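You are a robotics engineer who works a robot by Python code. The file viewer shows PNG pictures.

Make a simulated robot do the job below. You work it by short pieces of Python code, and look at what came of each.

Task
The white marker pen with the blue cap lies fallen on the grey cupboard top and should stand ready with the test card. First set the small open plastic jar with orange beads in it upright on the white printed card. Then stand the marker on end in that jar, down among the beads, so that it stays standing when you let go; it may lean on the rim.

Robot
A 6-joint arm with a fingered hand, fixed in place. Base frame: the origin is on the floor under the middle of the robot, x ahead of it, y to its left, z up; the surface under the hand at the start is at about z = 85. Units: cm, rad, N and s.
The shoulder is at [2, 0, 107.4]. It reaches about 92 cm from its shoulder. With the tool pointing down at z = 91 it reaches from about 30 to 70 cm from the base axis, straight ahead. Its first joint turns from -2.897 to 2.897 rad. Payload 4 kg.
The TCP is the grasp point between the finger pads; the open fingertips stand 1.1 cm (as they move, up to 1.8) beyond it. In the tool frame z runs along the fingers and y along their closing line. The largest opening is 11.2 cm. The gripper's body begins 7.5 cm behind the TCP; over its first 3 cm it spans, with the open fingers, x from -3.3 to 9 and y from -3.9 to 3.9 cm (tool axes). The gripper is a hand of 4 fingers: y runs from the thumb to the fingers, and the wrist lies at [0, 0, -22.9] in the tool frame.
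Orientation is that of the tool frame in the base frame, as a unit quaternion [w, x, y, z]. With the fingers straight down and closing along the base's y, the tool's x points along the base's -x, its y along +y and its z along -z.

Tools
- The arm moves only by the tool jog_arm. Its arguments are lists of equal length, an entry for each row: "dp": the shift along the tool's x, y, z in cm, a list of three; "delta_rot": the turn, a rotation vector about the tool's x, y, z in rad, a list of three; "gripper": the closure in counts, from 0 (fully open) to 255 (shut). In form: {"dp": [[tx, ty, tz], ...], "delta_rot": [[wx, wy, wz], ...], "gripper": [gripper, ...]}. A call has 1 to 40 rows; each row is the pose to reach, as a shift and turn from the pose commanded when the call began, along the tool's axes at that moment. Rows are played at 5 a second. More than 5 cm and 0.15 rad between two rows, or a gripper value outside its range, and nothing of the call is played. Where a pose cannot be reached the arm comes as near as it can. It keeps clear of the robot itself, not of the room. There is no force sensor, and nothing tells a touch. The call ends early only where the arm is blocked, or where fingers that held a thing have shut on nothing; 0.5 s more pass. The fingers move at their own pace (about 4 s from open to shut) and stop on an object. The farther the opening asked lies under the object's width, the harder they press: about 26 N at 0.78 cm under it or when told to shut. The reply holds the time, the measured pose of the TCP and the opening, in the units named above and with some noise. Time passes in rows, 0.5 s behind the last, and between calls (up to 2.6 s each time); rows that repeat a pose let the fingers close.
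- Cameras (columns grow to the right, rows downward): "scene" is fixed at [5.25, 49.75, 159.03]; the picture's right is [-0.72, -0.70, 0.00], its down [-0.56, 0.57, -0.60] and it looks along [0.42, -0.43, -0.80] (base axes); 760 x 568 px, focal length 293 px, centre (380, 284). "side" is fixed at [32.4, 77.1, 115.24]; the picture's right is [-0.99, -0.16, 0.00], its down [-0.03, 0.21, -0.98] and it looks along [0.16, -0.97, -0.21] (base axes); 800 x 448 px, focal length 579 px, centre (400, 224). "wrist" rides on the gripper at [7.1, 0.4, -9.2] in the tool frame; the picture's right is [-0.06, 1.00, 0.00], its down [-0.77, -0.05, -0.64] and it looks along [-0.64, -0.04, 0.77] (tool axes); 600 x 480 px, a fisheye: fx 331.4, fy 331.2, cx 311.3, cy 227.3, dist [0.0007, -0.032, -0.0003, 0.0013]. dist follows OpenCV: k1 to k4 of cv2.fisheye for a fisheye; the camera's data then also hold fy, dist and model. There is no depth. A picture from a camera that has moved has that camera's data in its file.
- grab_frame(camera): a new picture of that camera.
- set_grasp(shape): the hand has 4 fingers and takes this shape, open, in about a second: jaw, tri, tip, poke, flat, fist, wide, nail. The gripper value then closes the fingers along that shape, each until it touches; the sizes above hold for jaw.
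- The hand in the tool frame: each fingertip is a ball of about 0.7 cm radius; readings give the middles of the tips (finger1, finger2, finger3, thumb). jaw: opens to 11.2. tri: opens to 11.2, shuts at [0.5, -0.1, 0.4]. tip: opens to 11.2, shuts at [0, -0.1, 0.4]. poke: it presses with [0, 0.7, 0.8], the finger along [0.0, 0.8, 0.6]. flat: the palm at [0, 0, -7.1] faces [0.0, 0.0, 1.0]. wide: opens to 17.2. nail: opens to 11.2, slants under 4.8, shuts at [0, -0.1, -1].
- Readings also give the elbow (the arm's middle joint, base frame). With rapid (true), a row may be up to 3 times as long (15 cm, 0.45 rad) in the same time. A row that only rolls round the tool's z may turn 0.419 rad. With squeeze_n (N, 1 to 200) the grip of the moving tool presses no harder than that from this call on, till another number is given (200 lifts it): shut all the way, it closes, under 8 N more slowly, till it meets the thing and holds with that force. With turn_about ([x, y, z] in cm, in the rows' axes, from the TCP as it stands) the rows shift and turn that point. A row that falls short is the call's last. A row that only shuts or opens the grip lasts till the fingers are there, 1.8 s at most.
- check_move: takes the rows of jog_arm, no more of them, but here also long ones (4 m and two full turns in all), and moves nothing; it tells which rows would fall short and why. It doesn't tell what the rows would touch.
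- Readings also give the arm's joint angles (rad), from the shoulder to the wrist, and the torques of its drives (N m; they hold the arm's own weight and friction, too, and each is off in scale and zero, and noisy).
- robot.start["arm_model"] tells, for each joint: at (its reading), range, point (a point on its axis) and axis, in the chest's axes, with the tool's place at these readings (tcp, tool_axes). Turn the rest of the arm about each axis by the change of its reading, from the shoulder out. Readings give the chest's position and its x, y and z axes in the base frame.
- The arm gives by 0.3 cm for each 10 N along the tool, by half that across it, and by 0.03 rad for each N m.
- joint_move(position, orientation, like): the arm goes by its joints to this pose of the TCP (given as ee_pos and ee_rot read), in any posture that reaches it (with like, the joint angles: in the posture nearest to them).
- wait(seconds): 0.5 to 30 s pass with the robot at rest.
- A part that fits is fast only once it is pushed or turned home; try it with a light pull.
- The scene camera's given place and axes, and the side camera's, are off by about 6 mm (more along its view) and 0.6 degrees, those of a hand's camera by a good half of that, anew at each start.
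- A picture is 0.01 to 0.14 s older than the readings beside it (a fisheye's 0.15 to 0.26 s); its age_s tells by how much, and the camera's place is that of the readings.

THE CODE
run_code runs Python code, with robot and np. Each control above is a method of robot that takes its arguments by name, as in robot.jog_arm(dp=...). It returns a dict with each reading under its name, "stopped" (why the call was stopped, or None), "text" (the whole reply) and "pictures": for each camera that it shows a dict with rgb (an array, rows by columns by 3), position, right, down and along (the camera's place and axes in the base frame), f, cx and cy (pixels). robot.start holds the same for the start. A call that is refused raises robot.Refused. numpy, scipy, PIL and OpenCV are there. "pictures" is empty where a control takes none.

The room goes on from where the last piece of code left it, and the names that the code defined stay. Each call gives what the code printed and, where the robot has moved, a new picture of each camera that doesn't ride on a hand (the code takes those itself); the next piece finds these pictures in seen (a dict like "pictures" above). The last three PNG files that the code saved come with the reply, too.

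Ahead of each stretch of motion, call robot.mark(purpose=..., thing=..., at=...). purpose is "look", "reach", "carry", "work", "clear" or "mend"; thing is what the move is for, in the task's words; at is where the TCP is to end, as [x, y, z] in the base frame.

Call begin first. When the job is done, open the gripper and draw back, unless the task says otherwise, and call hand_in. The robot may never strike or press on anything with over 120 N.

Request:
begin()

```text
The code runs in /workdir/runs/start0.
time: 0.0
ee_pos: [40.06, -10.63, 120.94]
ee_rot: [0.0, 0.0, 1.0, -0.001]
width: 11.18
shape: jaw
fingertips: [[1.86, 6.18, 0.52], [-0.02, 6.31, 0.53], [-1.93, 6.2, 0.43], [0.04, -6.37, 0.35]]
joint angles: [0.276, 0.141, 0.0, 1.606, -0.003, 1.395, -1.843]
joint torques: [-0.03, -11.18, -0.29, -6.98, -0.04, -0.01, -0.05]
elbow: [10.95, -2.68, 145.34]
chest position: [-0.06, 0.08, 107.41]
chest axes: [[1.0, 0.0, 0.0], [0.0, 1.0, 0.0], [0.0, 0.0, 1.0]]
at 0 s; pictures: scene, side
```

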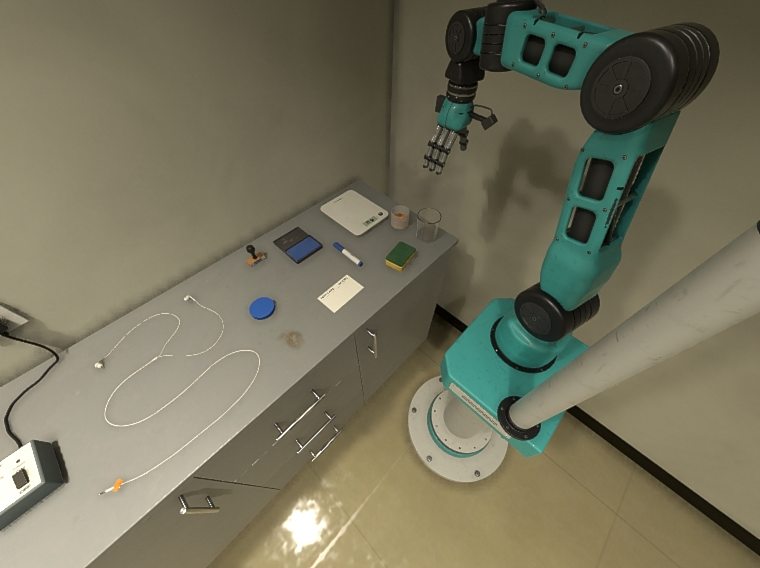

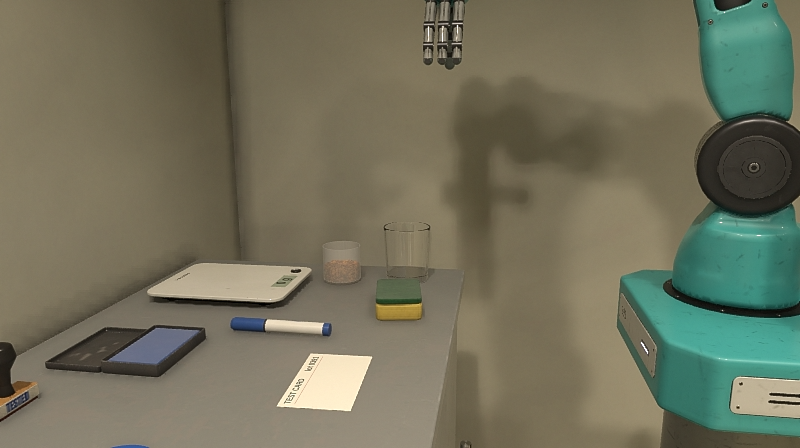

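```python
from PIL import Image
import cv2
print(robot.start.keys())
print(robot.start['arm_model'])
for k,v in robot.start['pictures'].items():
    print(k,{a:b for a,b in v.items() if a!='rgb'})
P=robot.start['pictures']
def crop(p,box,s,name):
    im=Image.fromarray(np.asarray(p['rgb']).astype(np.uint8)).crop(box)
    im=im.resize((im.width*s,im.height*s),Image.BICUBIC); im.save(name)
crop(P['scene'],(300,180,460,320),6,'a.png')
crop(P['side'],(210,200,470,420),4,'b.png')
w=robot.grab_frame(camera='wrist')
print(w['text'])
pw=w['pictures']['wrist']
print({a:b for a,b in pw.items() if a!='rgb'})
crop(pw,(0,0,600,480),2,'c.png')
```

```text
dict_keys(['stopped', 'text', 'time', 'ee_pos', 'ee_rot', 'width', 'shape', 'fingertips', 'joint angles', 'joint torques', 'elbow', 'chest position', 'chest axes', 'pictures', 'arm_model'])
{'at': [0.27489, 0.14067, 0.0, 1.6064, -0.00314, 1.39452, -1.84272], 'range': [[-2.86234, 2.86234], [-1.46608, 2.05949], [0.0, 0.0], [0.03491, 2.56563], [-1.46608, 1.46608], [-2.00713, 2.00713], [-3.00197, 3.00197]], 'point': [[2.0, 0.0, -16.47], [2.0, 0.0, 0.0], [3.57, -0.44, 11.54], [10.8, -2.48, 37.94], [32.64, -8.64, 37.68], [40.0, -10.69, 36.32], [40.0, -10.69, 29.32]], 'axis': [[0.0, 0.0, -1.0], [0.2715, 0.9625, 0.0], [0.0, 0.0, 0.0], [0.2715, 0.9625, 0.0], [-0.1688, 0.0476, -0.9845], [0.2685, 0.9633, 0.0005], [0.0002, 0.0005, -1.0]], 'slides': [False, False, False, False, False, False, False], 'tcp': [40.01, -10.68, 13.45], 'tool_axes': [[-1.0, 0.0, -0.0002], [0.0, 1.0, 0.0005], [0.0002, 0.0005, -1.0]]}
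scene {'position': array([  5.25,  49.75, 159.03]), 'right': array([-0.7158, -0.6983,  0.    ]), 'down': array([-0.5581,  0.5722, -0.6009]), 'along': array([ 0.4196, -0.4302, -0.7993]), 'f': 293.3, 'cx': 380.0, 'cy': 284.0, 'age_s': 0.099}
wrist {'position': array([ 32.96, -10.04, 130.03]), 'right': array([ 6.37e-02,  9.98e-01, -3.00e-04]), 'down': array([ 0.7641, -0.0486,  0.6432]), 'along': array([ 0.642 , -0.0412, -0.7656]), 'f': 331.4, 'cx': 311.3, 'cy': 227.3, 'fy': 331.2, 'dist': array([ 0.0007, -0.032 , -0.0003,  0.0013]), 'model': 'fisheye', 'age_s': 0.181}
side {'position': array([ 32.4 ,  77.1 , 115.24]), 'right': array([-0.9869, -0.1612,  0.    ]), 'down': array([-0.0336,  0.2058, -0.978 ]), 'along': array([ 0.1576, -0.9652, -0.2086]), 'f': 578.7, 'cx': 400.0, 'cy': 224.0, 'age_s': 0.07}
taken
{'position': array([ 32.96, -10.04, 130.03]), 'right': array([ 6.37e-02,  9.98e-01, -3.00e-04]), 'down': array([ 0.7641, -0.0486,  0.6432]), 'along': array([ 0.642 , -0.0412, -0.7656]), 'f': 331.4, 'cx': 311.3, 'cy': 227.3, 'fy': 331.2, 'dist': array([ 0.0007, -0.032 , -0.0003,  0.0013]), 'model': 'fisheye', 'age_s': 0.181}
at 0 s; pictures: a.png, b.png, c.png
```

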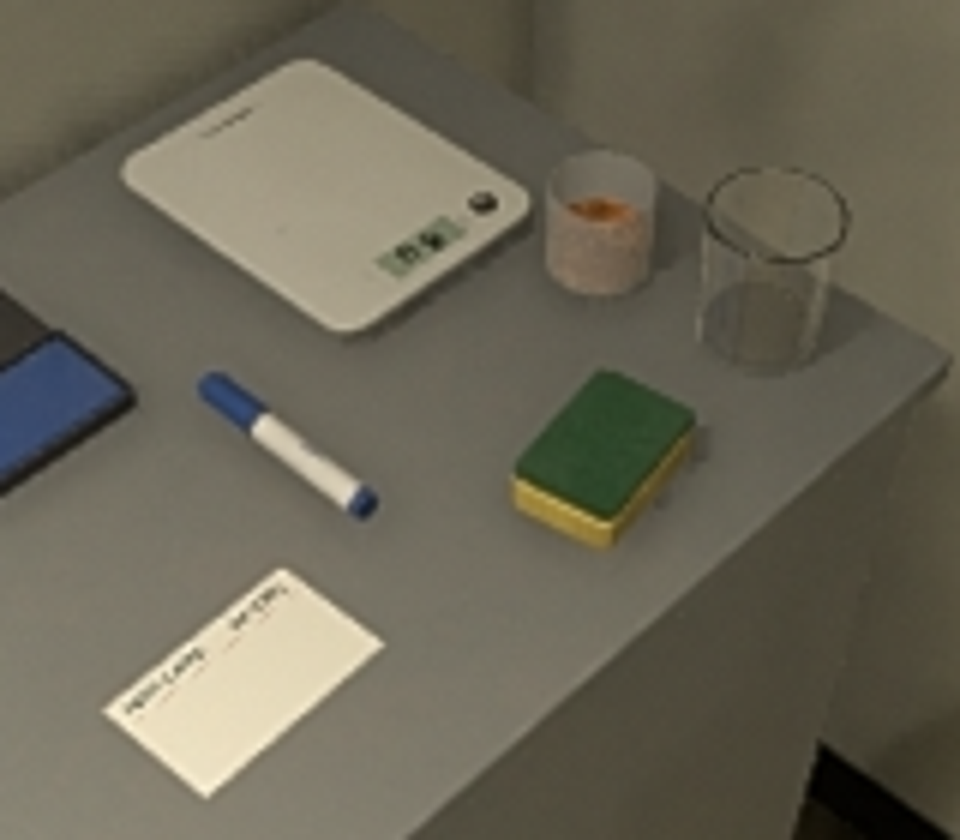

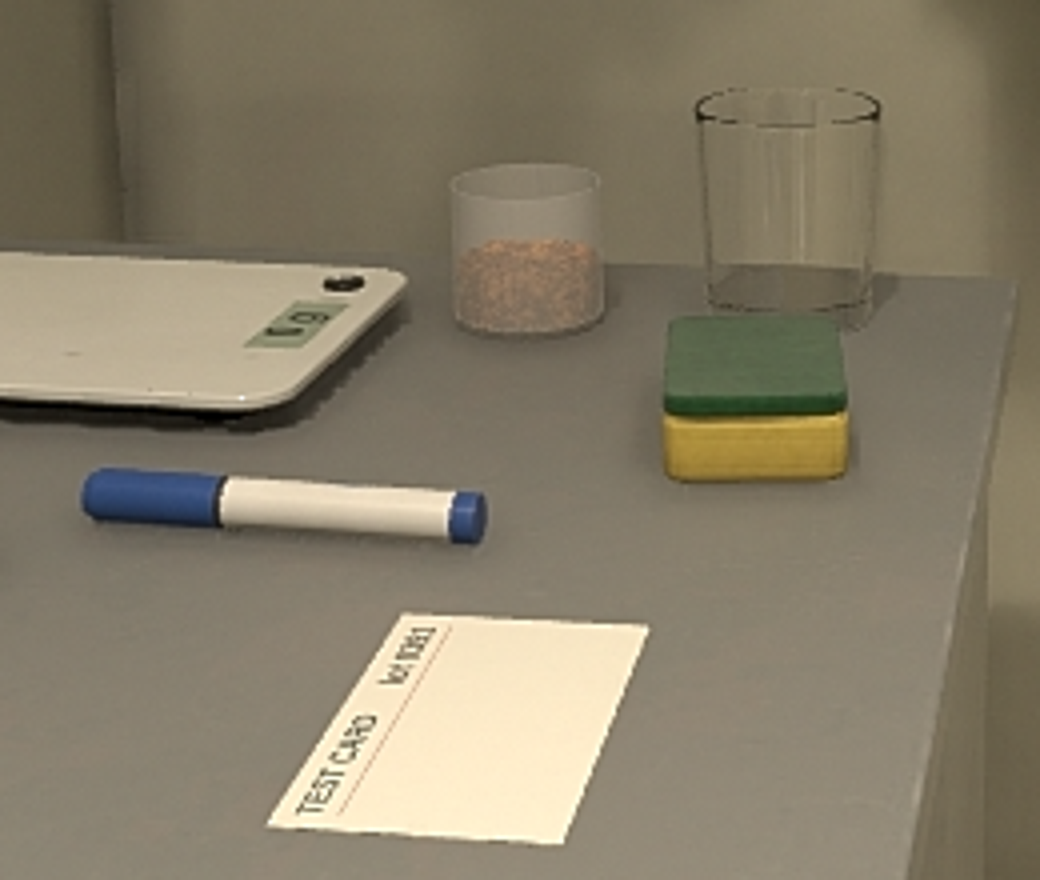

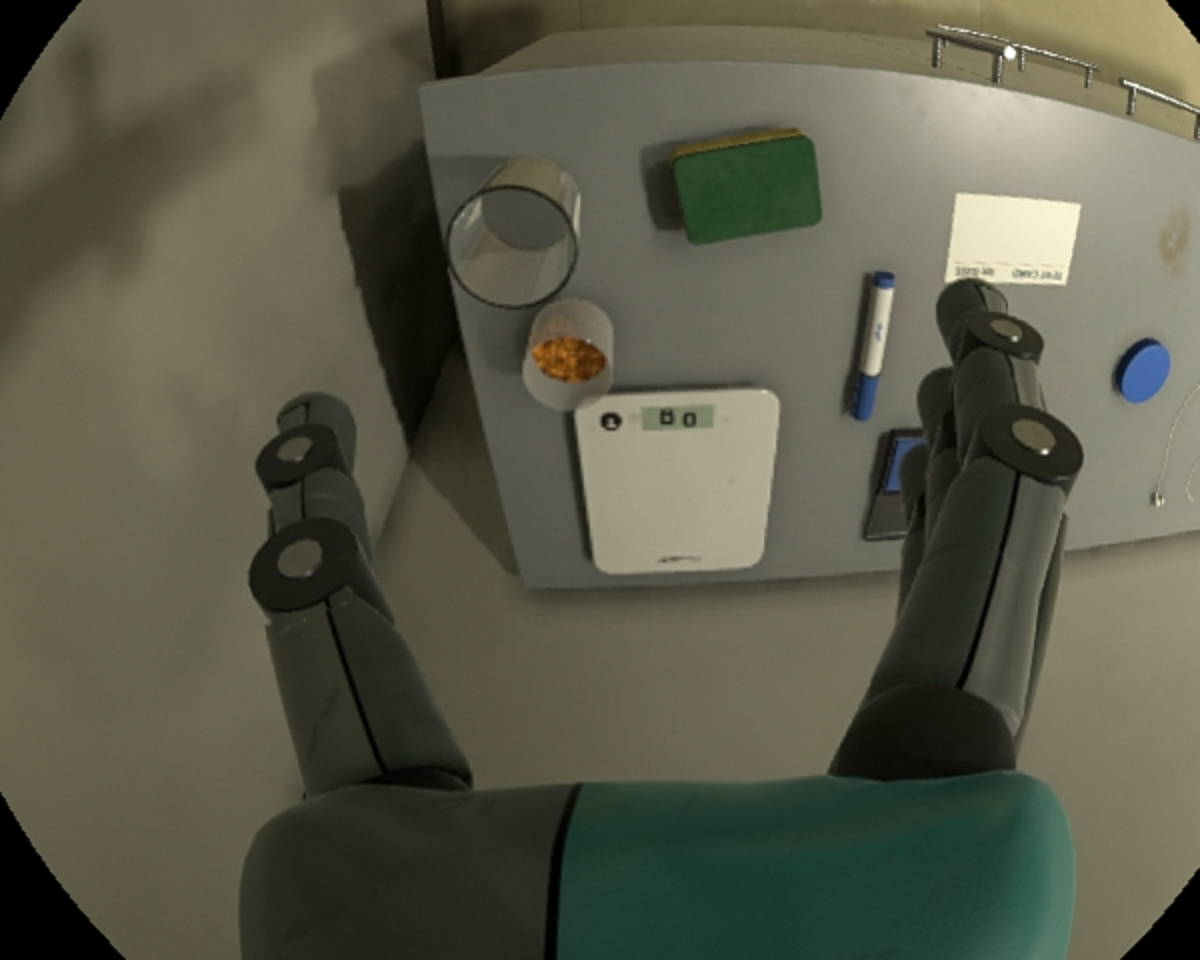

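```python
from scipy.spatial.transform import Rotation as Rot, Slerp
from scipy.optimize import least_squares
np.set_printoptions(precision=2,suppress=True)
def ray(p,u,v):
    if p.get('model')=='fisheye':
        K=np.array([[p['f'],0,p['cx']],[0,p['fy'],p['cy']],[0,0,1]])
        xy=cv2.fisheye.undistortPoints(np.array([[[u,v]]],float),K,np.array(p['dist'],float))[0,0]
    else: xy=[(u-p['cx'])/p['f'],(v-p['cy'])/p['f']]
    d=xy[0]*np.array(p['right'])+xy[1]*np.array(p['down'])+np.array(p['along'])
    return np.array(p['position'],float),d/np.linalg.norm(d)
def proj(p,X):
    X=np.atleast_2d(X)-p['position']
    c=np.stack([X@p['right'],X@p['down'],X@p['along']],1)
    if p.get('model')=='fisheye':
        r=np.hypot(c[:,0],c[:,1]);th=np.arctan2(r,c[:,2]);k=p['dist']
        td=th*(1+k[0]*th**2+k[1]*th**4+k[2]*th**6+k[3]*th**8)
        return np.stack([p['cx']+p['f']*td*c[:,0]/r,p['cy']+p['fy']*td*c[:,1]/r],1)
    return np.stack([p['cx']+p['f']*c[:,0]/c[:,2],p['cy']+p['f']*c[:,1]/c[:,2]],1)
def tri(rs):
    A=np.zeros((3,3));b=np.zeros(3)
    for o,d in rs:
        M=np.eye(3)-np.outer(d,d);A+=M;b+=M@o
    X=np.linalg.solve(A,b)
    return X,np.array([np.linalg.norm(np.cross(X-o,d)) for o,d in rs])
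def onz(r,z):
    o,d=r;return o+d*(z-o[2])/d[2]
sc=lambda u,v:ray(P['scene'],300+u/6,180+v/6)
sd=lambda u,v:ray(P['side'],210+u/4,200+v/4)
wr=lambda u,v:ray(pw,u/2,v/2)
pts={'A':((282,567),(402,613),(945,281)),'B':((385,645),(650,626),(956,193)),'C':((207,798),(564,843),(1081,204)),'D':((102,710),(267,825),(1066,285)),
'cap':((205,380),(83,494),(861,419)),'back':((368,507),(480,518),(884,276)),
'jar top':((601,185),(526,181),(568,373)),'glass top':((777,214),(787,108),(513,246)),'corner':((952,357),(1018,279),(420,86)),'btn':((483,202),(343,283),(611,421))}
for k,(a,b,c) in pts.items():
    rs=[sc(*a),sd(*b),wr(*c)]
    print(k,*tri(rs),[onz(r,85) for r in rs])
crop(P['side'],(310,215,440,295),9,'a.png')
crop(pw,(210,70,330,220),7,'b.png')
crop(pw,(400,80,560,230),7,'c.png')
```

```text
A [54.06 14.4  85.22] [0.39 0.41 0.23] [array([54.44, 14.61, 85.  ]), array([53.84, 13.77, 85.  ]), array([54.3 , 14.33, 85.  ])]
B [46.45 14.13 85.21] [0.33 0.44 0.31] [array([46.7 , 14.35, 85.  ]), array([46.16, 13.45, 85.  ]), array([46.77, 14.07, 85.  ])]
C [46.02 26.63 85.2 ] [0.33 0.48 0.36] [array([46.24, 26.88, 85.  ]), array([45.69, 26.04, 85.  ]), array([46.4 , 26.61, 85.  ])]
D [53.67 26.93 85.22] [0.41 0.53 0.34] [array([54.03, 27.22, 85.  ]), array([53.31, 26.4 , 85.  ]), array([54.06, 26.94, 85.  ])]
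cap [67.03  8.63 86.02] [0.42 0.42 0.19] [array([68.2 ,  8.35, 85.  ]), array([67.75,  6.25, 85.  ]), array([67.94,  8.91, 85.  ])]
back [53.32  8.63 86.  ] [0.43 0.48 0.29] [array([54.22,  8.43, 85.  ]), array([53.57,  6.12, 85.  ]), array([53.99,  8.86, 85.  ])]
jar top [ 57.91 -15.25  91.28] [0.54 0.37 0.22] [array([ 63.34, -21.04,  85.  ]), array([ 64.08, -39.32,  85.  ]), array([ 61.82, -16.32,  85.  ])]
glass top [ 46.88 -17.1   94.44] [0.38 0.25 0.17] [array([ 53.4 , -26.76,  85.  ]), array([ 53.05, -59.62,  85.  ]), array([ 50.45, -19.15,  85.  ])]
corner [ 37.46 -23.65  85.45] [0.32 0.38 0.2 ] [array([ 37.9 , -23.88,  85.  ]), array([ 37.15, -25.16,  85.  ]), array([ 37.63, -23.96,  85.  ])]
btn [ 65.36 -12.87  87.13] [0.52 0.4  0.19] [array([ 67.64, -14.5 ,  85.  ]), array([ 67.38, -19.58,  85.  ]), array([ 66.92, -13.21,  85.  ])]
at 0 s; pictures: a.png, b.png, c.png
```

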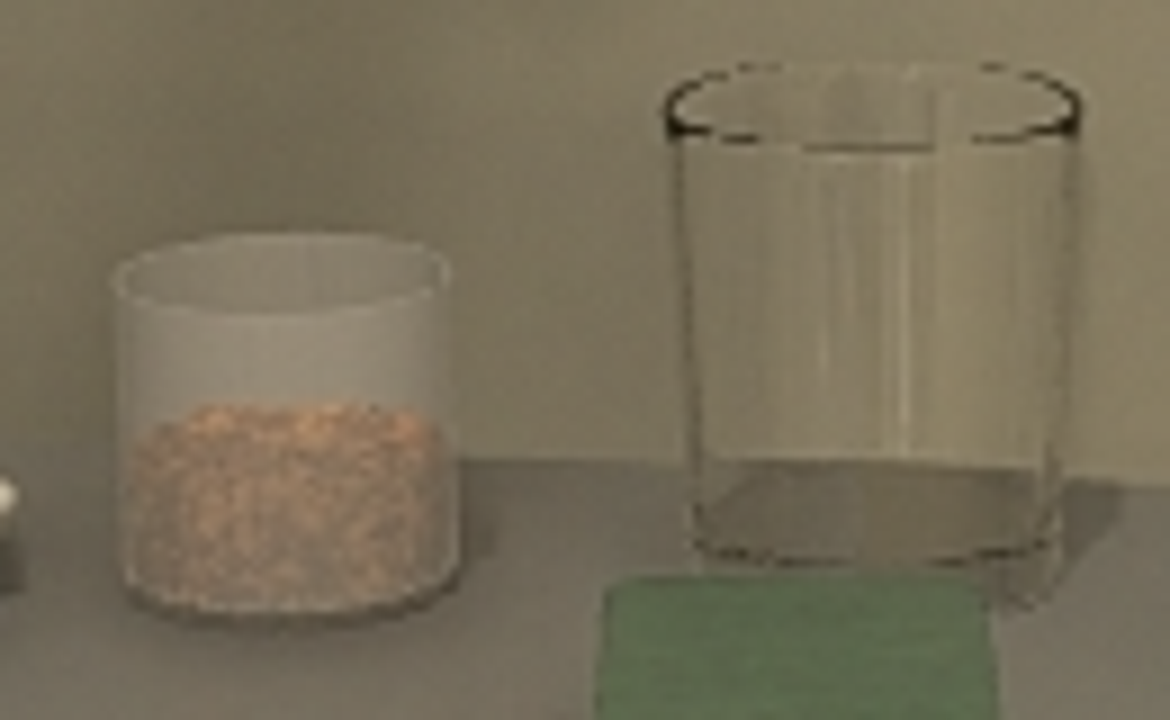

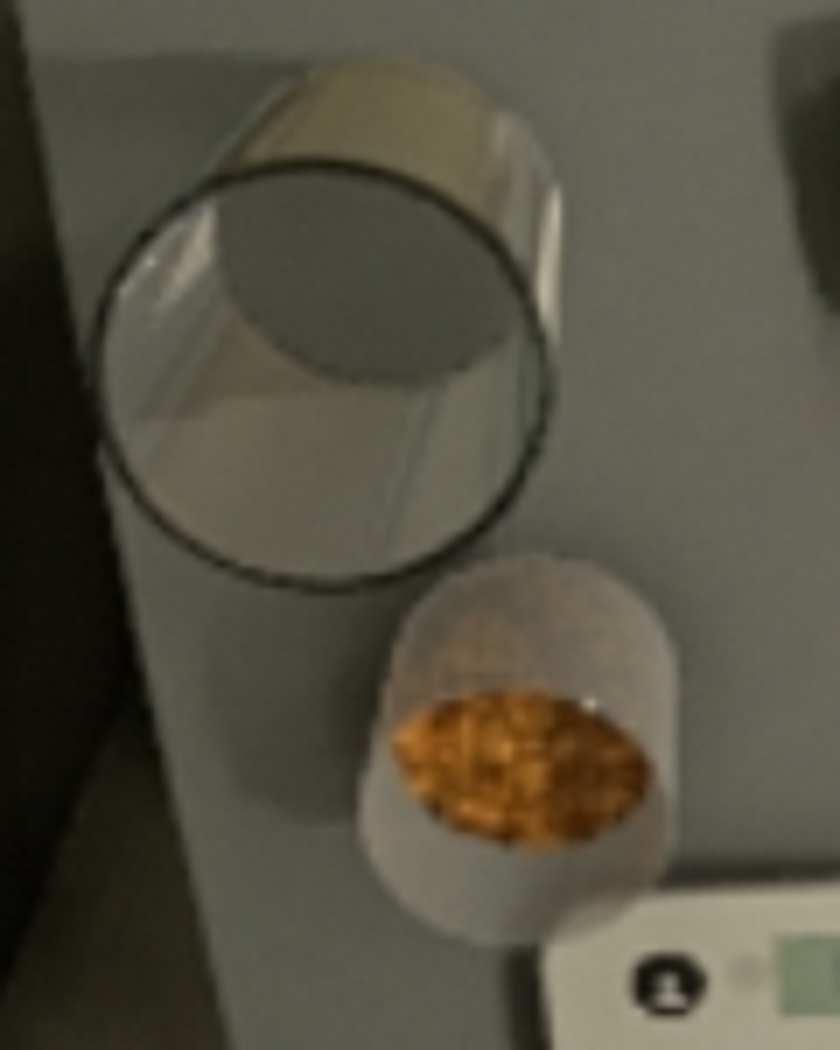

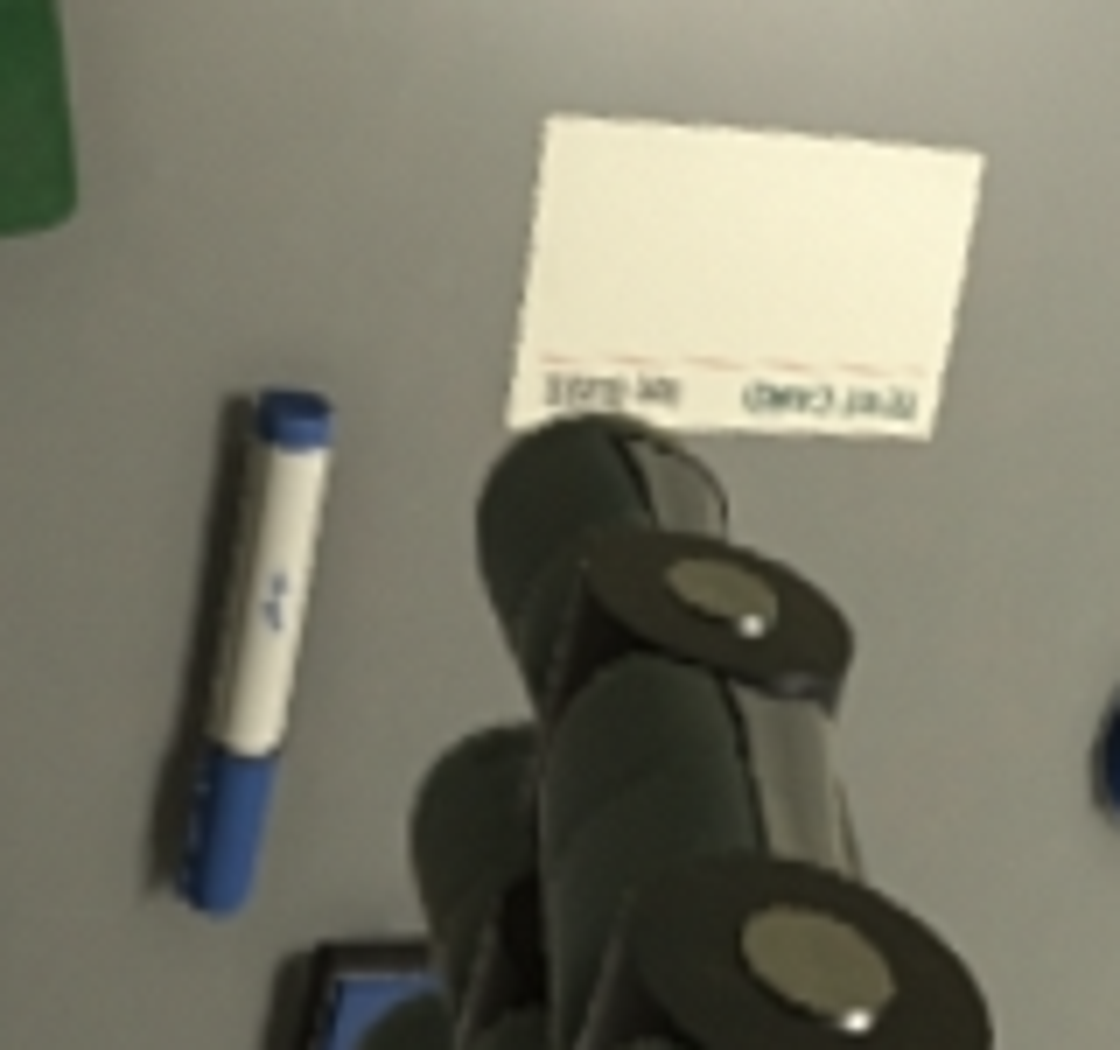

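```python
AM=robot.start['arm_model']; CH=np.array([0,0,107.4])
q0=np.array(AM['at']); RG=np.array(AM['range']); PT=np.array(AM['point']); AX=np.array(AM['axis'])
R0=np.array(AM['tool_axes']).T
def fk(q,allp=False):
    R=np.eye(3);t=np.zeros(3);pp=[]
    for i in range(7):
        pp.append(R@PT[i]+t+CH)
        if i==2: continue
        a=AX[i]/np.linalg.norm(AX[i]);Ri=Rot.from_rotvec(a*(q[i]-q0[i])).as_matrix()
        t=R@(PT[i]-Ri@PT[i])+t;R=R@Ri
    p=R@np.array(AM['tcp'])+t+CH
    return (p,R@R0,np.array(pp)) if allp else (p,R@R0)
IDX=[0,1,3,4,5,6]
def ik(p,R,qi):
    def f(x):
        q=np.zeros(7);q[IDX]=x;pp,RR=fk(q)
        return np.r_[pp-p,30*Rot.from_matrix(RR@R.T).as_rotvec()]
    s=least_squares(f,np.clip(np.array(qi)[IDX],RG[IDX,0]+1e-4,RG[IDX,1]-1e-4),bounds=(RG[IDX,0],RG[IDX,1]))
    q=np.zeros(7);q[IDX]=s.x
    return q,np.linalg.norm(s.fun)
def Rz(a): return Rot.from_rotvec([0,0,a]).as_matrix()
def Ry(a): return Rot.from_rotvec([0,a,0]).as_matrix()
Rdown=np.diag([-1.,1,-1]); Rout=np.diag([1.,-1,-1])
print('jar',ik([57.9,-15.3,88.5],Rdown,q0),ik([57.9,-15.3,88.5],Rout,q0+[0,0,0,0,0,0,3.14]))
qm,e=ik([64,8.6,86.4],Rout,q0+[0,0,0,0,0,0,3.14]);print('marker',qm,e)
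for pit in (90,80,70):
  for yaw in (-60,-40,-20,0,22,40,60,80,100):
    R=Rz(np.radians(yaw))@Ry(-np.radians(pit))@Rout
    best=None
    for s in ([-.4,.6,0,2.3,0,-1.5,1.5],[-.1,.6,0,2.3,1,-1,1.5],[-.8,.6,0,2.3,-1,-1,1.5],[-.1,.6,0,2.3,-1,-1,0.5],[-.8,.6,0,2.3,1,-1,2.5]):
        q,e=ik([50.1,20.5,96.3],R,s)
        if best is None or e<best[1]-1e-3: best=(q,e)
    print(pit,yaw,best[0],round(best[1],2),fk(best[0],True)[2][4:6].ravel())
for n,uv,z in (('ink1',(892,431),86.5),('ink2',(865,540),86),('sc1',(578,397),87),('sc2',(779,390),87),('sp1',(690,243),88),('sp2',(822,220),88),('wallc',(525,588),85.2)):
    print(n,onz(wr(*uv),z))
```

```text
jar (array([ 0.27,  0.9 ,  0.  ,  1.39, -0.  ,  0.85, -1.84]), np.float64(1.0683365353852696e-14)) (array([ 0.27,  0.9 ,  0.  ,  1.39, -0.  ,  0.85,  1.3 ]), np.float64(1.76484242745406e-14))
marker [-0.14  1.06  0.    1.12 -0.    0.97  1.71] 2.99416138449107e-14
90 -60 [-0.97  1.13  0.    1.68  1.47  0.36  2.87] 8.2 [ 28.78  39.37 100.76  35.31  35.25  99.99]
90 -40 [-1.01  1.12  0.    1.83  1.47  0.12  2.97] 3.99 [25.57 37.71 99.75 32.2  33.75 98.95]
90 -20 [-1.    1.09  0.    1.99  1.47 -0.17  3.  ] 4.23 [ 24.26  34.87 100.11  30.8   30.76  99.3 ]
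90 0 [-0.42  1.04  0.    2.38 -1.02 -2.01  0.61] 2.16 [ 32.03  13.33 101.36  28.34  18.94  97.46]
90 22 [-0.4   0.97  0.    2.45 -0.06 -1.85  1.51] 0.0 [ 31.05  12.32 103.75  28.89  11.94  96.31]
90 40 [-0.38  1.04  0.    2.41  0.83 -2.01  2.35] 0.15 [ 31.93  11.85 101.37  32.58   5.92  96.4 ]
90 60 [ 0.19  1.06  0.    2.15 -1.47 -0.31 -0.04] 3.99 [ 39.17  -7.18 100.41  40.58   0.41  99.6 ]
90 80 [ 0.21  1.11  0.    1.91 -1.47  0.03  0.12] 3.29 [43.97 -9.07 99.53 45.7  -1.55 98.73]
90 100 [ 0.18  1.13  0.    1.71 -1.47  0.3   0.25] 6.7 [ 48.14  -8.45 100.47  49.77  -0.9   99.7 ]
80 -60 [-0.96  1.12  0.    1.57  1.47  0.44  2.78] 4.35 [ 30.35  40.92 102.55  36.9   36.82 101.82]
80 -40 [-1.01  1.09  0.    1.78  1.44  0.18  2.9 ] 0.0 [ 26.18  38.81 101.27  32.85  34.98 100.27]
80 -20 [-0.99  1.    0.    2.08  1.35 -0.19  3.  ] 1.9 [ 23.72  33.4  103.12  30.13  29.36 101.45]
80 0 [-0.44  1.02  0.    2.41 -1.36 -2.01  0.31] 0.14 [ 31.26  13.68 101.87  27.63  20.36 100.32]
80 22 [-0.38  0.84  0.    2.48 -0.13 -1.57  1.44] 0.0 [ 30.85  11.67 107.86  29.22  12.07 100.28]
80 40 [-0.42  0.99  0.    2.45  1.17 -1.87  2.68] 0.0 [ 30.71  12.91 103.15  32.84   6.03 100.27]
80 60 [ 0.18  1.03  0.    2.23 -1.43 -0.36 -0.07] 0.0 [ 37.57  -6.58 101.36  38.84   1.   100.28]
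80 80 [ 0.21  1.07  0.    1.9  -1.4   0.07  0.16] 0.0 [ 44.36  -9.11 101.54  46.19  -1.68 100.28]
80 100 [ 0.18  1.12  0.    1.6  -1.47  0.37  0.35] 2.6 [ 50.32  -8.61 102.08  52.    -1.07 101.34]
70 -60 [-0.95  1.11  0.    1.43  1.47  0.53  2.65] 0.99 [ 32.31  42.41 105.03  38.85  38.3  104.36]
70 -40 [-0.99  0.98  0.    1.82  1.27  0.22  2.85] 0.0 [ 27.03  37.77 106.27  33.64  34.32 104.13]
70 -20 [-0.97  0.89  0.    2.15  1.19 -0.2   2.96] 0.0 [ 23.81  31.7  106.99  29.91  27.85 104.13]
70 0 [-0.87  0.87  0.    2.39  1.21 -0.69  3.  ] 0.06 [ 23.28  25.43 106.87  28.65  20.52 104.17]
70 22 [-0.52  0.73  0.    2.47  0.42 -1.26  2.02] 0.0 [ 28.98  15.44 111.19  30.17  12.46 104.13]
70 40 [ 0.02  0.88  0.    2.44 -1.25 -0.86  0.13] 0.0 [ 33.93  -0.67 106.57  33.64   6.69 104.13]
70 60 [ 0.14  0.88  0.    2.24 -1.19 -0.35  0.16] 0.0 [ 38.25  -5.22 107.03  39.35   1.89 104.13]
70 80 [ 0.18  0.94  0.    1.93 -1.23  0.1   0.25] 0.0 [ 44.39  -7.75 106.6   46.37  -0.66 104.13]
70 100 [ 0.16  1.08  0.    1.53 -1.42  0.46  0.44] 0.0 [ 52.    -8.14 105.14  53.83  -0.66 104.13]
ink1 [68.26 11.49 86.5 ]
ink2 [82.97 11.83 86.  ]
sc1 [ 62.86 -15.51  87.  ]
sc2 [63.1   0.56 87.  ]
sp1 [49.91 -6.59 88.  ]
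sp2 [48.34  2.5  88.  ]
wallc [ 88.86 -24.29  85.2 ]
at 0 s; pictures: none, as the robot has not moved
```

```python
cmd={'p':np.array([40.02,-10.67,120.87]),'R':Rdown.copy(),'g':0}
def rows(ps,Rs,gs):
    return dict(dp=[(cmd['R'].T@(np.array(p)-cmd['p'])).tolist() for p in ps],
      delta_rot=[Rot.from_matrix(cmd['R'].T@R).as_rotvec().tolist() for R in Rs],gripper=[int(round(g)) for g in gs])
def play(ps,Rs,gs,**k):
    r=robot.jog_arm(**rows(ps,Rs,gs),**k)
    cmd.update(p=np.array(ps[-1],float),R=np.array(Rs[-1]),g=gs[-1]);print(r['text']);return r
def prof(n,a=0.25):
    t=(np.arange(n)+.5)/n;v=np.minimum(1,np.minimum(t,1-t)/a);return np.cumsum(v)/v.sum()
def bez(C,s):
    from math import comb
    C=np.array(C,float);n=len(C)-1
    return np.array([sum(comb(n,i)*(1-t)**(n-i)*t**i*C[i] for i in range(n+1)) for t in s])
def slerp(A,B,s):
    v=Rot.from_matrix(A.T@B).as_rotvec();return [A@Rot.from_rotvec(v*t).as_matrix() for t in s]
def wrist(name='w.png'):
    p=robot.grab_frame(camera='wrist')['pictures']['wrist'];crop(p,(0,0,600,480),2,name);return p
s=prof(25,0.16)
ang=np.radians(172)
ps=bez([cmd['p'],[50,-13,118],[57.9,-15.3,109],[57.9,-15.3,97.5]],s)
Rs=[Rdown@Rz(ang*t) for t in s]; gs=40*s
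print(robot.check_move(**rows(ps,Rs,gs))['text'])
robot.mark(purpose='reach',thing='small open plastic jar with orange beads',at=[57.9,-15.3,89.7])
r=play(ps,Rs,gs)
pw1=wrist()
```

```text
every row is in reach
fingertips at the last pose, as now bent (base frame): [[60.6, -21.2, 97.0], [58.8, -21.4, 97.0], [56.9, -21.7, 97.0], [57.0, -9.0, 97.2]]
time: 5.5
ee_pos: [57.7, -15.34, 97.42]
ee_rot: [0.001, 0.998, 0.069, -0.002]
width: 9.47
shape: jaw
fingertips: [[1.92, 5.24, 0.44], [-0.01, 5.43, 0.54], [-1.96, 5.28, 0.53], [0.0, -5.5, 0.44]]
joint angles: [0.267, 0.784, 0.0, 1.314, 0.002, 1.047, 1.161]
joint torques: [-0.04, -21.62, -0.09, -6.41, 0.01, -0.1, -0.1]
elbow: [30.88, -8.02, 132.23]
joints allow a turn about the tool's z of: [1.745, -4.189]
chest position: [-0.06, 0.08, 107.41]
chest axes: [[1.0, 0.0, 0.0], [0.0, 1.0, 0.0], [0.0, 0.0, 1.0]]
at 6 s; pictures: scene, side, w.png
```

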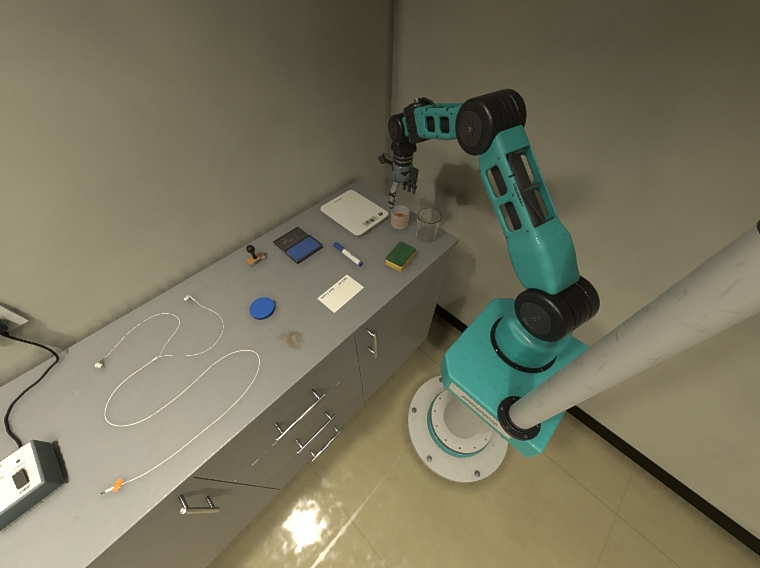

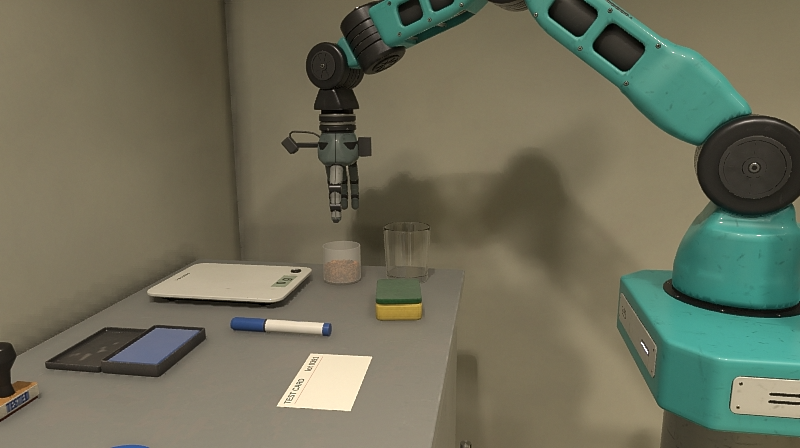

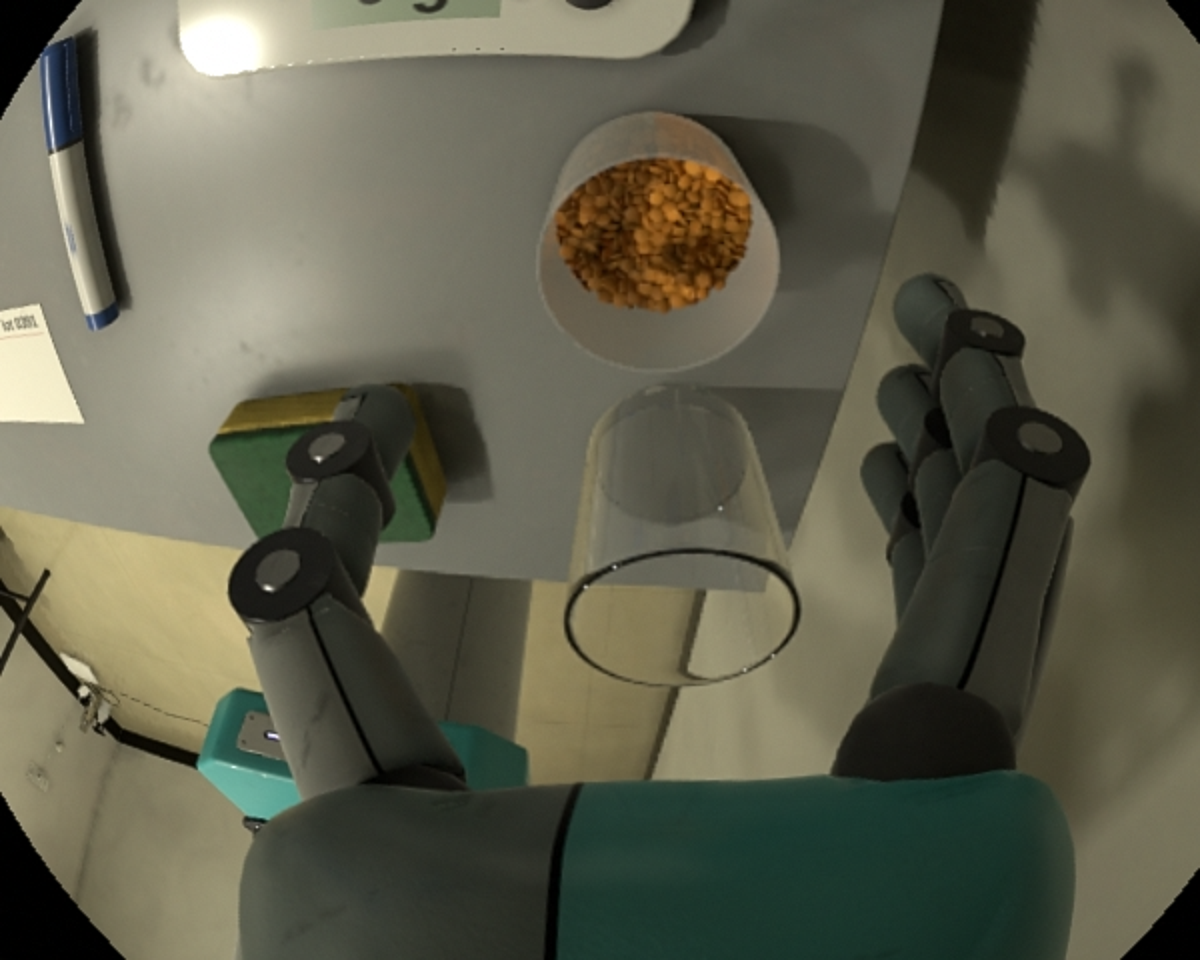

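```python
rim=[(537,262),(779,262),(658,371),(660,158),(556,212),(752,198),(575,340),(745,336)]
for z in (91.0,91.3,91.6):
    X=np.array([onz(ray(pw1,u/2,v/2),z) for u,v in rim])
    s_=least_squares(lambda c:np.hypot(X[:,0]-c[0],X[:,1]-c[1])-c[2],[58,-15,3]);print(z,s_.x,s_.fun)
print('bottom',onz(ray(pw1,655/2,112/2),85.2),onz(ray(pw1,655/2,112/2),85.5))
print('B',tri([ray(pw1,84/2,423/2),wr(956,193)]),'A',tri([ray(pw1,39/2,304/2),wr(945,281)]))
print('jar',tri([ray(pw1,*proj(pw1,[s_.x[0],s_.x[1],91.6])[0]),ray(pw,210+517/7,70+817/7)]))
def overlay(p,circs,box,sc_,name,pts=()):
    im=Image.fromarray(np.asarray(p['rgb']).astype(np.uint8)).crop(box);im=np.array(im.resize((im.width*sc_,im.height*sc_),Image.BICUBIC))
    a=np.linspace(0,2*np.pi,40)
    for x,y,z,r_ in circs:
        for u in (proj(p,np.c_[x+r_*np.cos(a),y+r_*np.sin(a),z+0*a])-box[:2])*sc_: cv2.circle(im,(int(u[0]),int(u[1])),1,(0,255,0),-1)
    for X in pts:
        u=((proj(p,X)-box[:2])*sc_)[0];cv2.circle(im,(int(u[0]),int(u[1])),3,(255,0,0),-1)
    Image.fromarray(im).save(name)
def Rof(r): 
    w,x,y,z=r['ee_rot'];return Rot.from_quat([x,y,z,w]).as_matrix()
tips=[np.array(r['ee_pos'])+Rof(r)@t for t in r['fingertips']]
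C=[(57.9,-15.3,91.3,3.15),(57.9,-15.3,85.2,3.15)]
overlay(pw1,C,(150,30,510,270),3,'a.png',tips)
overlay(seen['side'],C,(290,170,400,300),7,'b.png',tips)
overlay(seen['scene'],C,(370,165,450,245),10,'c.png',tips)
```

```text
91.0 [ 57.94 -16.14   3.09] [ 0.07  0.05 -0.01 -0.03 -0.01 -0.02 -0.04 -0.01]
91.3 [ 58.08 -16.11   3.03] [ 0.06  0.05 -0.01 -0.03 -0.01 -0.02 -0.04 -0.01]
91.6 [ 58.21 -16.08   2.97] [ 0.06  0.04 -0.01 -0.03 -0.01 -0.02 -0.04 -0.01]
bottom [ 61.07 -15.98  85.2 ] [ 61.13 -15.96  85.5 ]
B (array([46.6 , 13.79, 84.93]), array([0.31, 0.31])) A (array([54.14, 14.12, 84.81]), array([0.33, 0.33]))
jar (array([ 57.99, -15.82,  91.05]), array([0.31, 0.31]))
at 6 s; pictures: a.png, b.png, c.png
```

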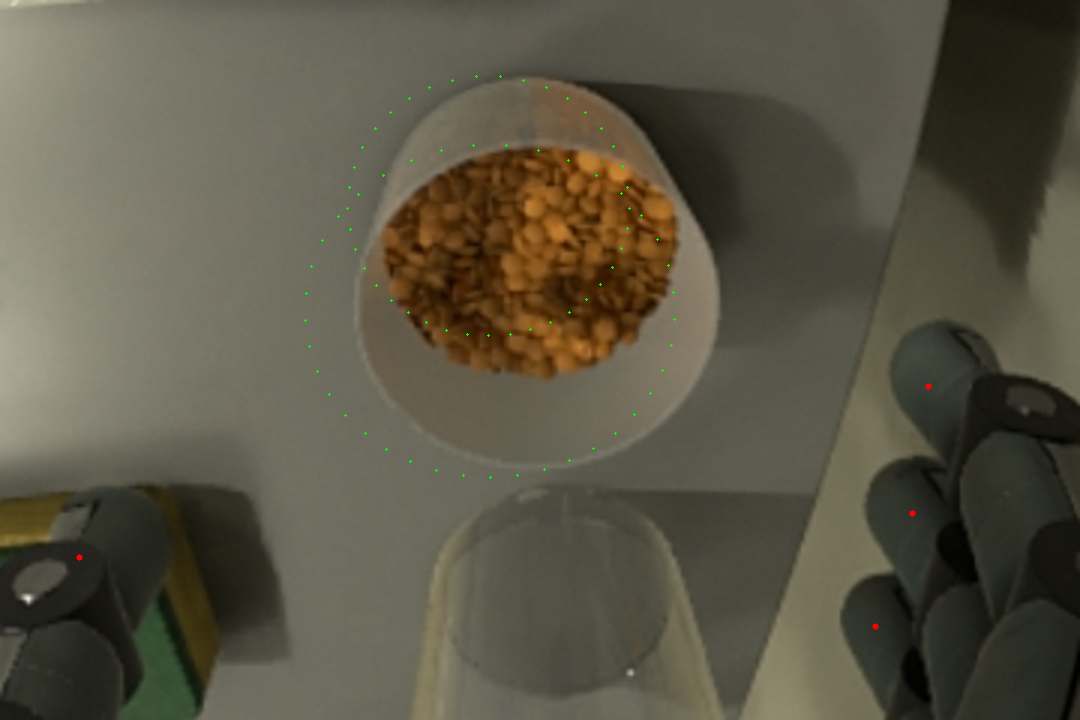

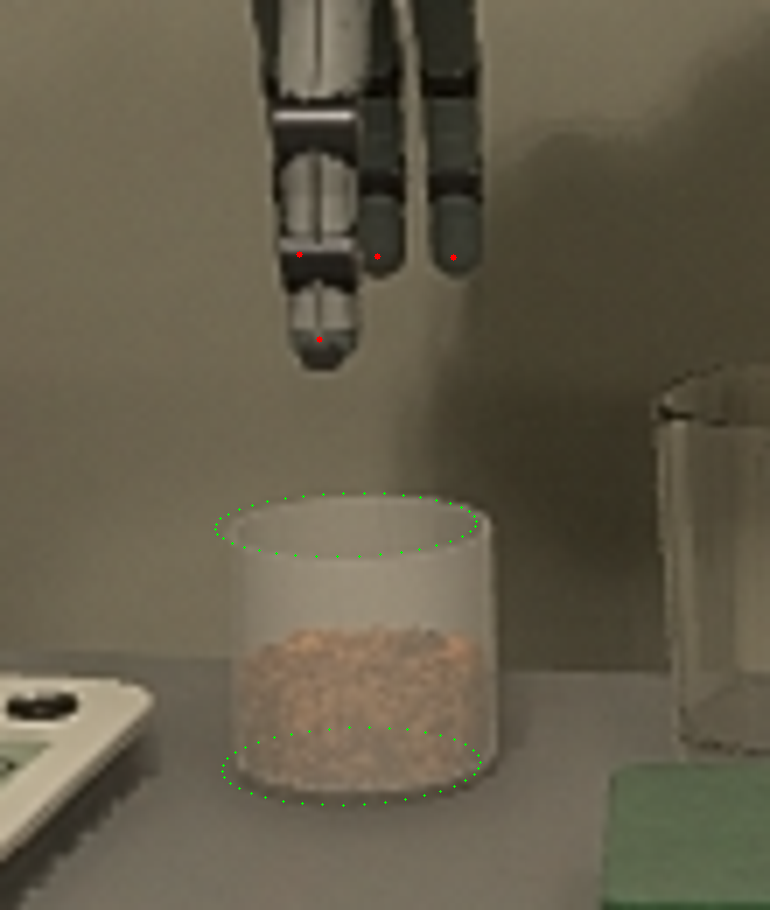

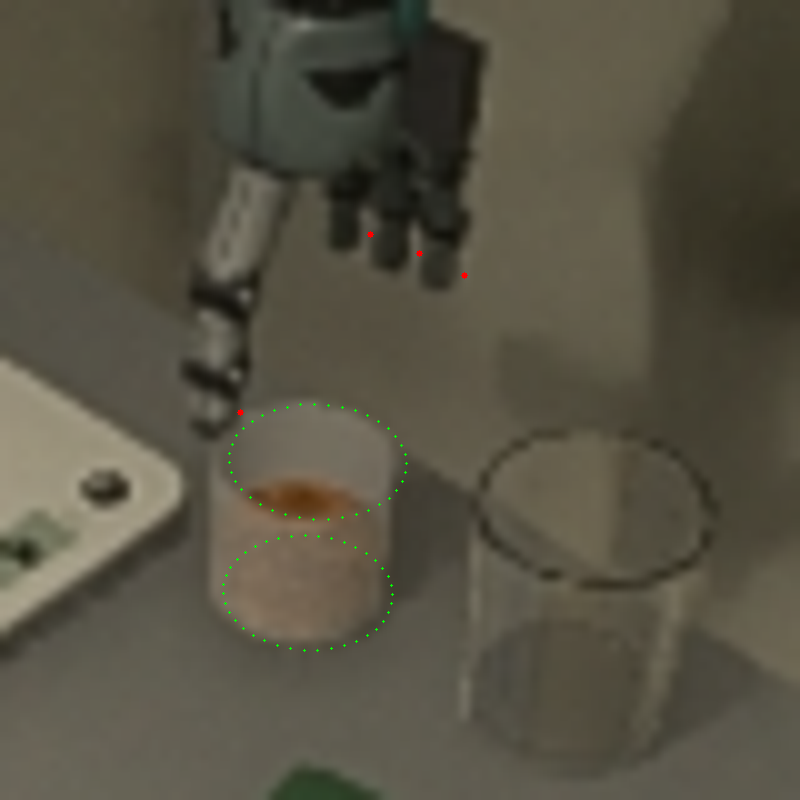

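```python
def adj(p,x):
    B=np.array([p['right'],p['down'],p['along']]).T
    B2=B@Rot.from_rotvec(x[3:]).as_matrix()
    o=dict(p);o.update(position=p['position']+B@x[:3],right=B2[:,0],down=B2[:,1],along=B2[:,2]);return o
obs=[]  # cam type, picture, name, uv, sigma
for k,(a,b,c) in pts.items():
    if k in('cap','back'): sg=1.5
    else: sg=0.5
    obs+= [(0,P['scene'],k,(300+a[0]/6,180+a[1]/6),sg),(1,P['side'],k,(210+b[0]/4,200+b[1]/4),sg),(2,pw,k,(c[0]/2,c[1]/2),sg*1.6)]
obs+=[(2,pw1,'B',(42,211.5),1),(2,pw1,'A',(19.5,152),1),(2,pw1,'jar top',tuple(proj(pw1,[58.08,-16.11,91.3])[0]),1),(2,pw1,'cap',(29,21.5),2),(2,pw1,'back',(52,162),2)]
known=[]
for t,u in zip(tips,[(943,372),(915,504),(885,617),(112,543)]): known.append((2,pw1,t,(150+u[0]/3,30+u[1]/3),3))
for t,u in zip(tips[1:],[(378,250),(456,251),(322,338)]): known.append((1,seen['side'],t,(290+u[0]/7,170+u[1]/7),0.8))
for t,u in zip(tips,[(344,236),(389,254),(437,273),(209,417)]): known.append((0,seen['scene'],t,(370+u[0]/10,165+u[1]/10),0.6))
def BA():
    names=sorted({o[2] for o in obs})
    X0=[tri([ray(o[1],*o[3]) for o in obs if o[2]==n])[0] for n in names]
    sig=np.array([.5,.5,.9,.009,.009,.009]*2+[.25,.25,.35,.005,.005,.005])
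    def f(x):
        e=[x[:18]/sig];X=x[18:].reshape(-1,3)
        for c,p,n,uv,sg in obs: e.append((proj(adj(p,x[6*c:6*c+6]),X[names.index(n)])[0]-uv)/sg)
        for c,p,t,uv,sg in known: e.append((proj(adj(p,x[6*c:6*c+6]),t)[0]-uv)/sg)
        zz=np.array([X[names.index(n),2] for n in ('A','B','C','D','corner')]);e.append((zz-zz.mean())/0.06)
        return np.concatenate(e)
    s_=least_squares(f,np.r_[np.zeros(18),np.ravel(X0)],loss='soft_l1')
    print(s_.cost,len(s_.fun));print(s_.x[:18].reshape(3,6)*[1,1,1,57,57,57])
    cov=np.linalg.inv(s_.jac.T@s_.jac);sd_=np.sqrt(np.diag(cov))[18:].reshape(-1,3)
    for n,X,e in zip(names,s_.x[18:].reshape(-1,3),sd_):print(n,X,e)
    return s_.x[:18].reshape(3,6)
CE=BA()
```

```text
8.683714452419729 115
[[ 0.11 -0.09  0.29  0.01  0.36  0.35]
 [-0.42  0.08  0.21 -0.03  0.17  0.32]
 [-0.27  0.26 -0.24  0.39 -0.03 -0.24]]
A [54.01 14.03 85.1 ] [0.14 0.17 0.12]
B [46.4  13.79 85.09] [0.13 0.17 0.13]
C [45.97 26.28 85.1 ] [0.17 0.23 0.13]
D [53.58 26.55 85.1 ] [0.18 0.23 0.13]
back [53.15  8.29 85.93] [0.18 0.24 0.19]
btn [ 65.28 -13.4   86.94] [0.13 0.15 0.15]
cap [66.81  8.32 85.96] [0.2  0.24 0.19]
corner [ 37.31 -24.4   85.08] [0.14 0.14 0.13]
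glass top [ 46.82 -17.7   94.14] [0.1  0.11 0.12]
jar top [ 57.86 -15.86  91.02] [0.07 0.07 0.11]
at 6 s; pictures: none, as the robot has not moved
```

```python
s=prof(8,0.35)
ps=list(bez([cmd['p'],[57.97,-15.85,94],[57.97,-15.85,89.3]],s));Rs=[cmd['R']]*8;gs=list(40+30*s)
ps+= [ps[-1]];Rs+=[Rs[-1]];gs+=[255]
robot.mark(purpose='reach',thing='small open plastic jar with orange beads',at=[57.9,-15.85,89.3])
r=play(ps,Rs,gs,squeeze_n=12)
pw2=wrist()
```

```text
time: 9.9
ee_pos: [57.84, -15.89, 89.32]
ee_rot: [0.001, 0.998, 0.07, -0.001]
width: 5.42
shape: jaw
fingertips: [[1.92, 2.84, 0.37], [0.01, 3.42, 0.39], [-1.92, 2.73, 0.51], [-0.02, -3.91, 0.28]]
joint angles: [0.274, 0.899, 0.0, 1.37, 0.002, 0.876, 1.152]
joint torques: [0.05, -22.17, -0.27, -6.22, 0.01, -0.05, -0.06]
elbow: [33.33, -8.93, 128.71]
joints allow a turn about the tool's z of: [1.745, -4.014]
chest position: [-0.06, 0.08, 107.41]
chest axes: [[1.0, 0.0, 0.0], [0.0, 1.0, 0.0], [0.0, 0.0, 1.0]]
at 10 s; pictures: scene, side, w.png
```

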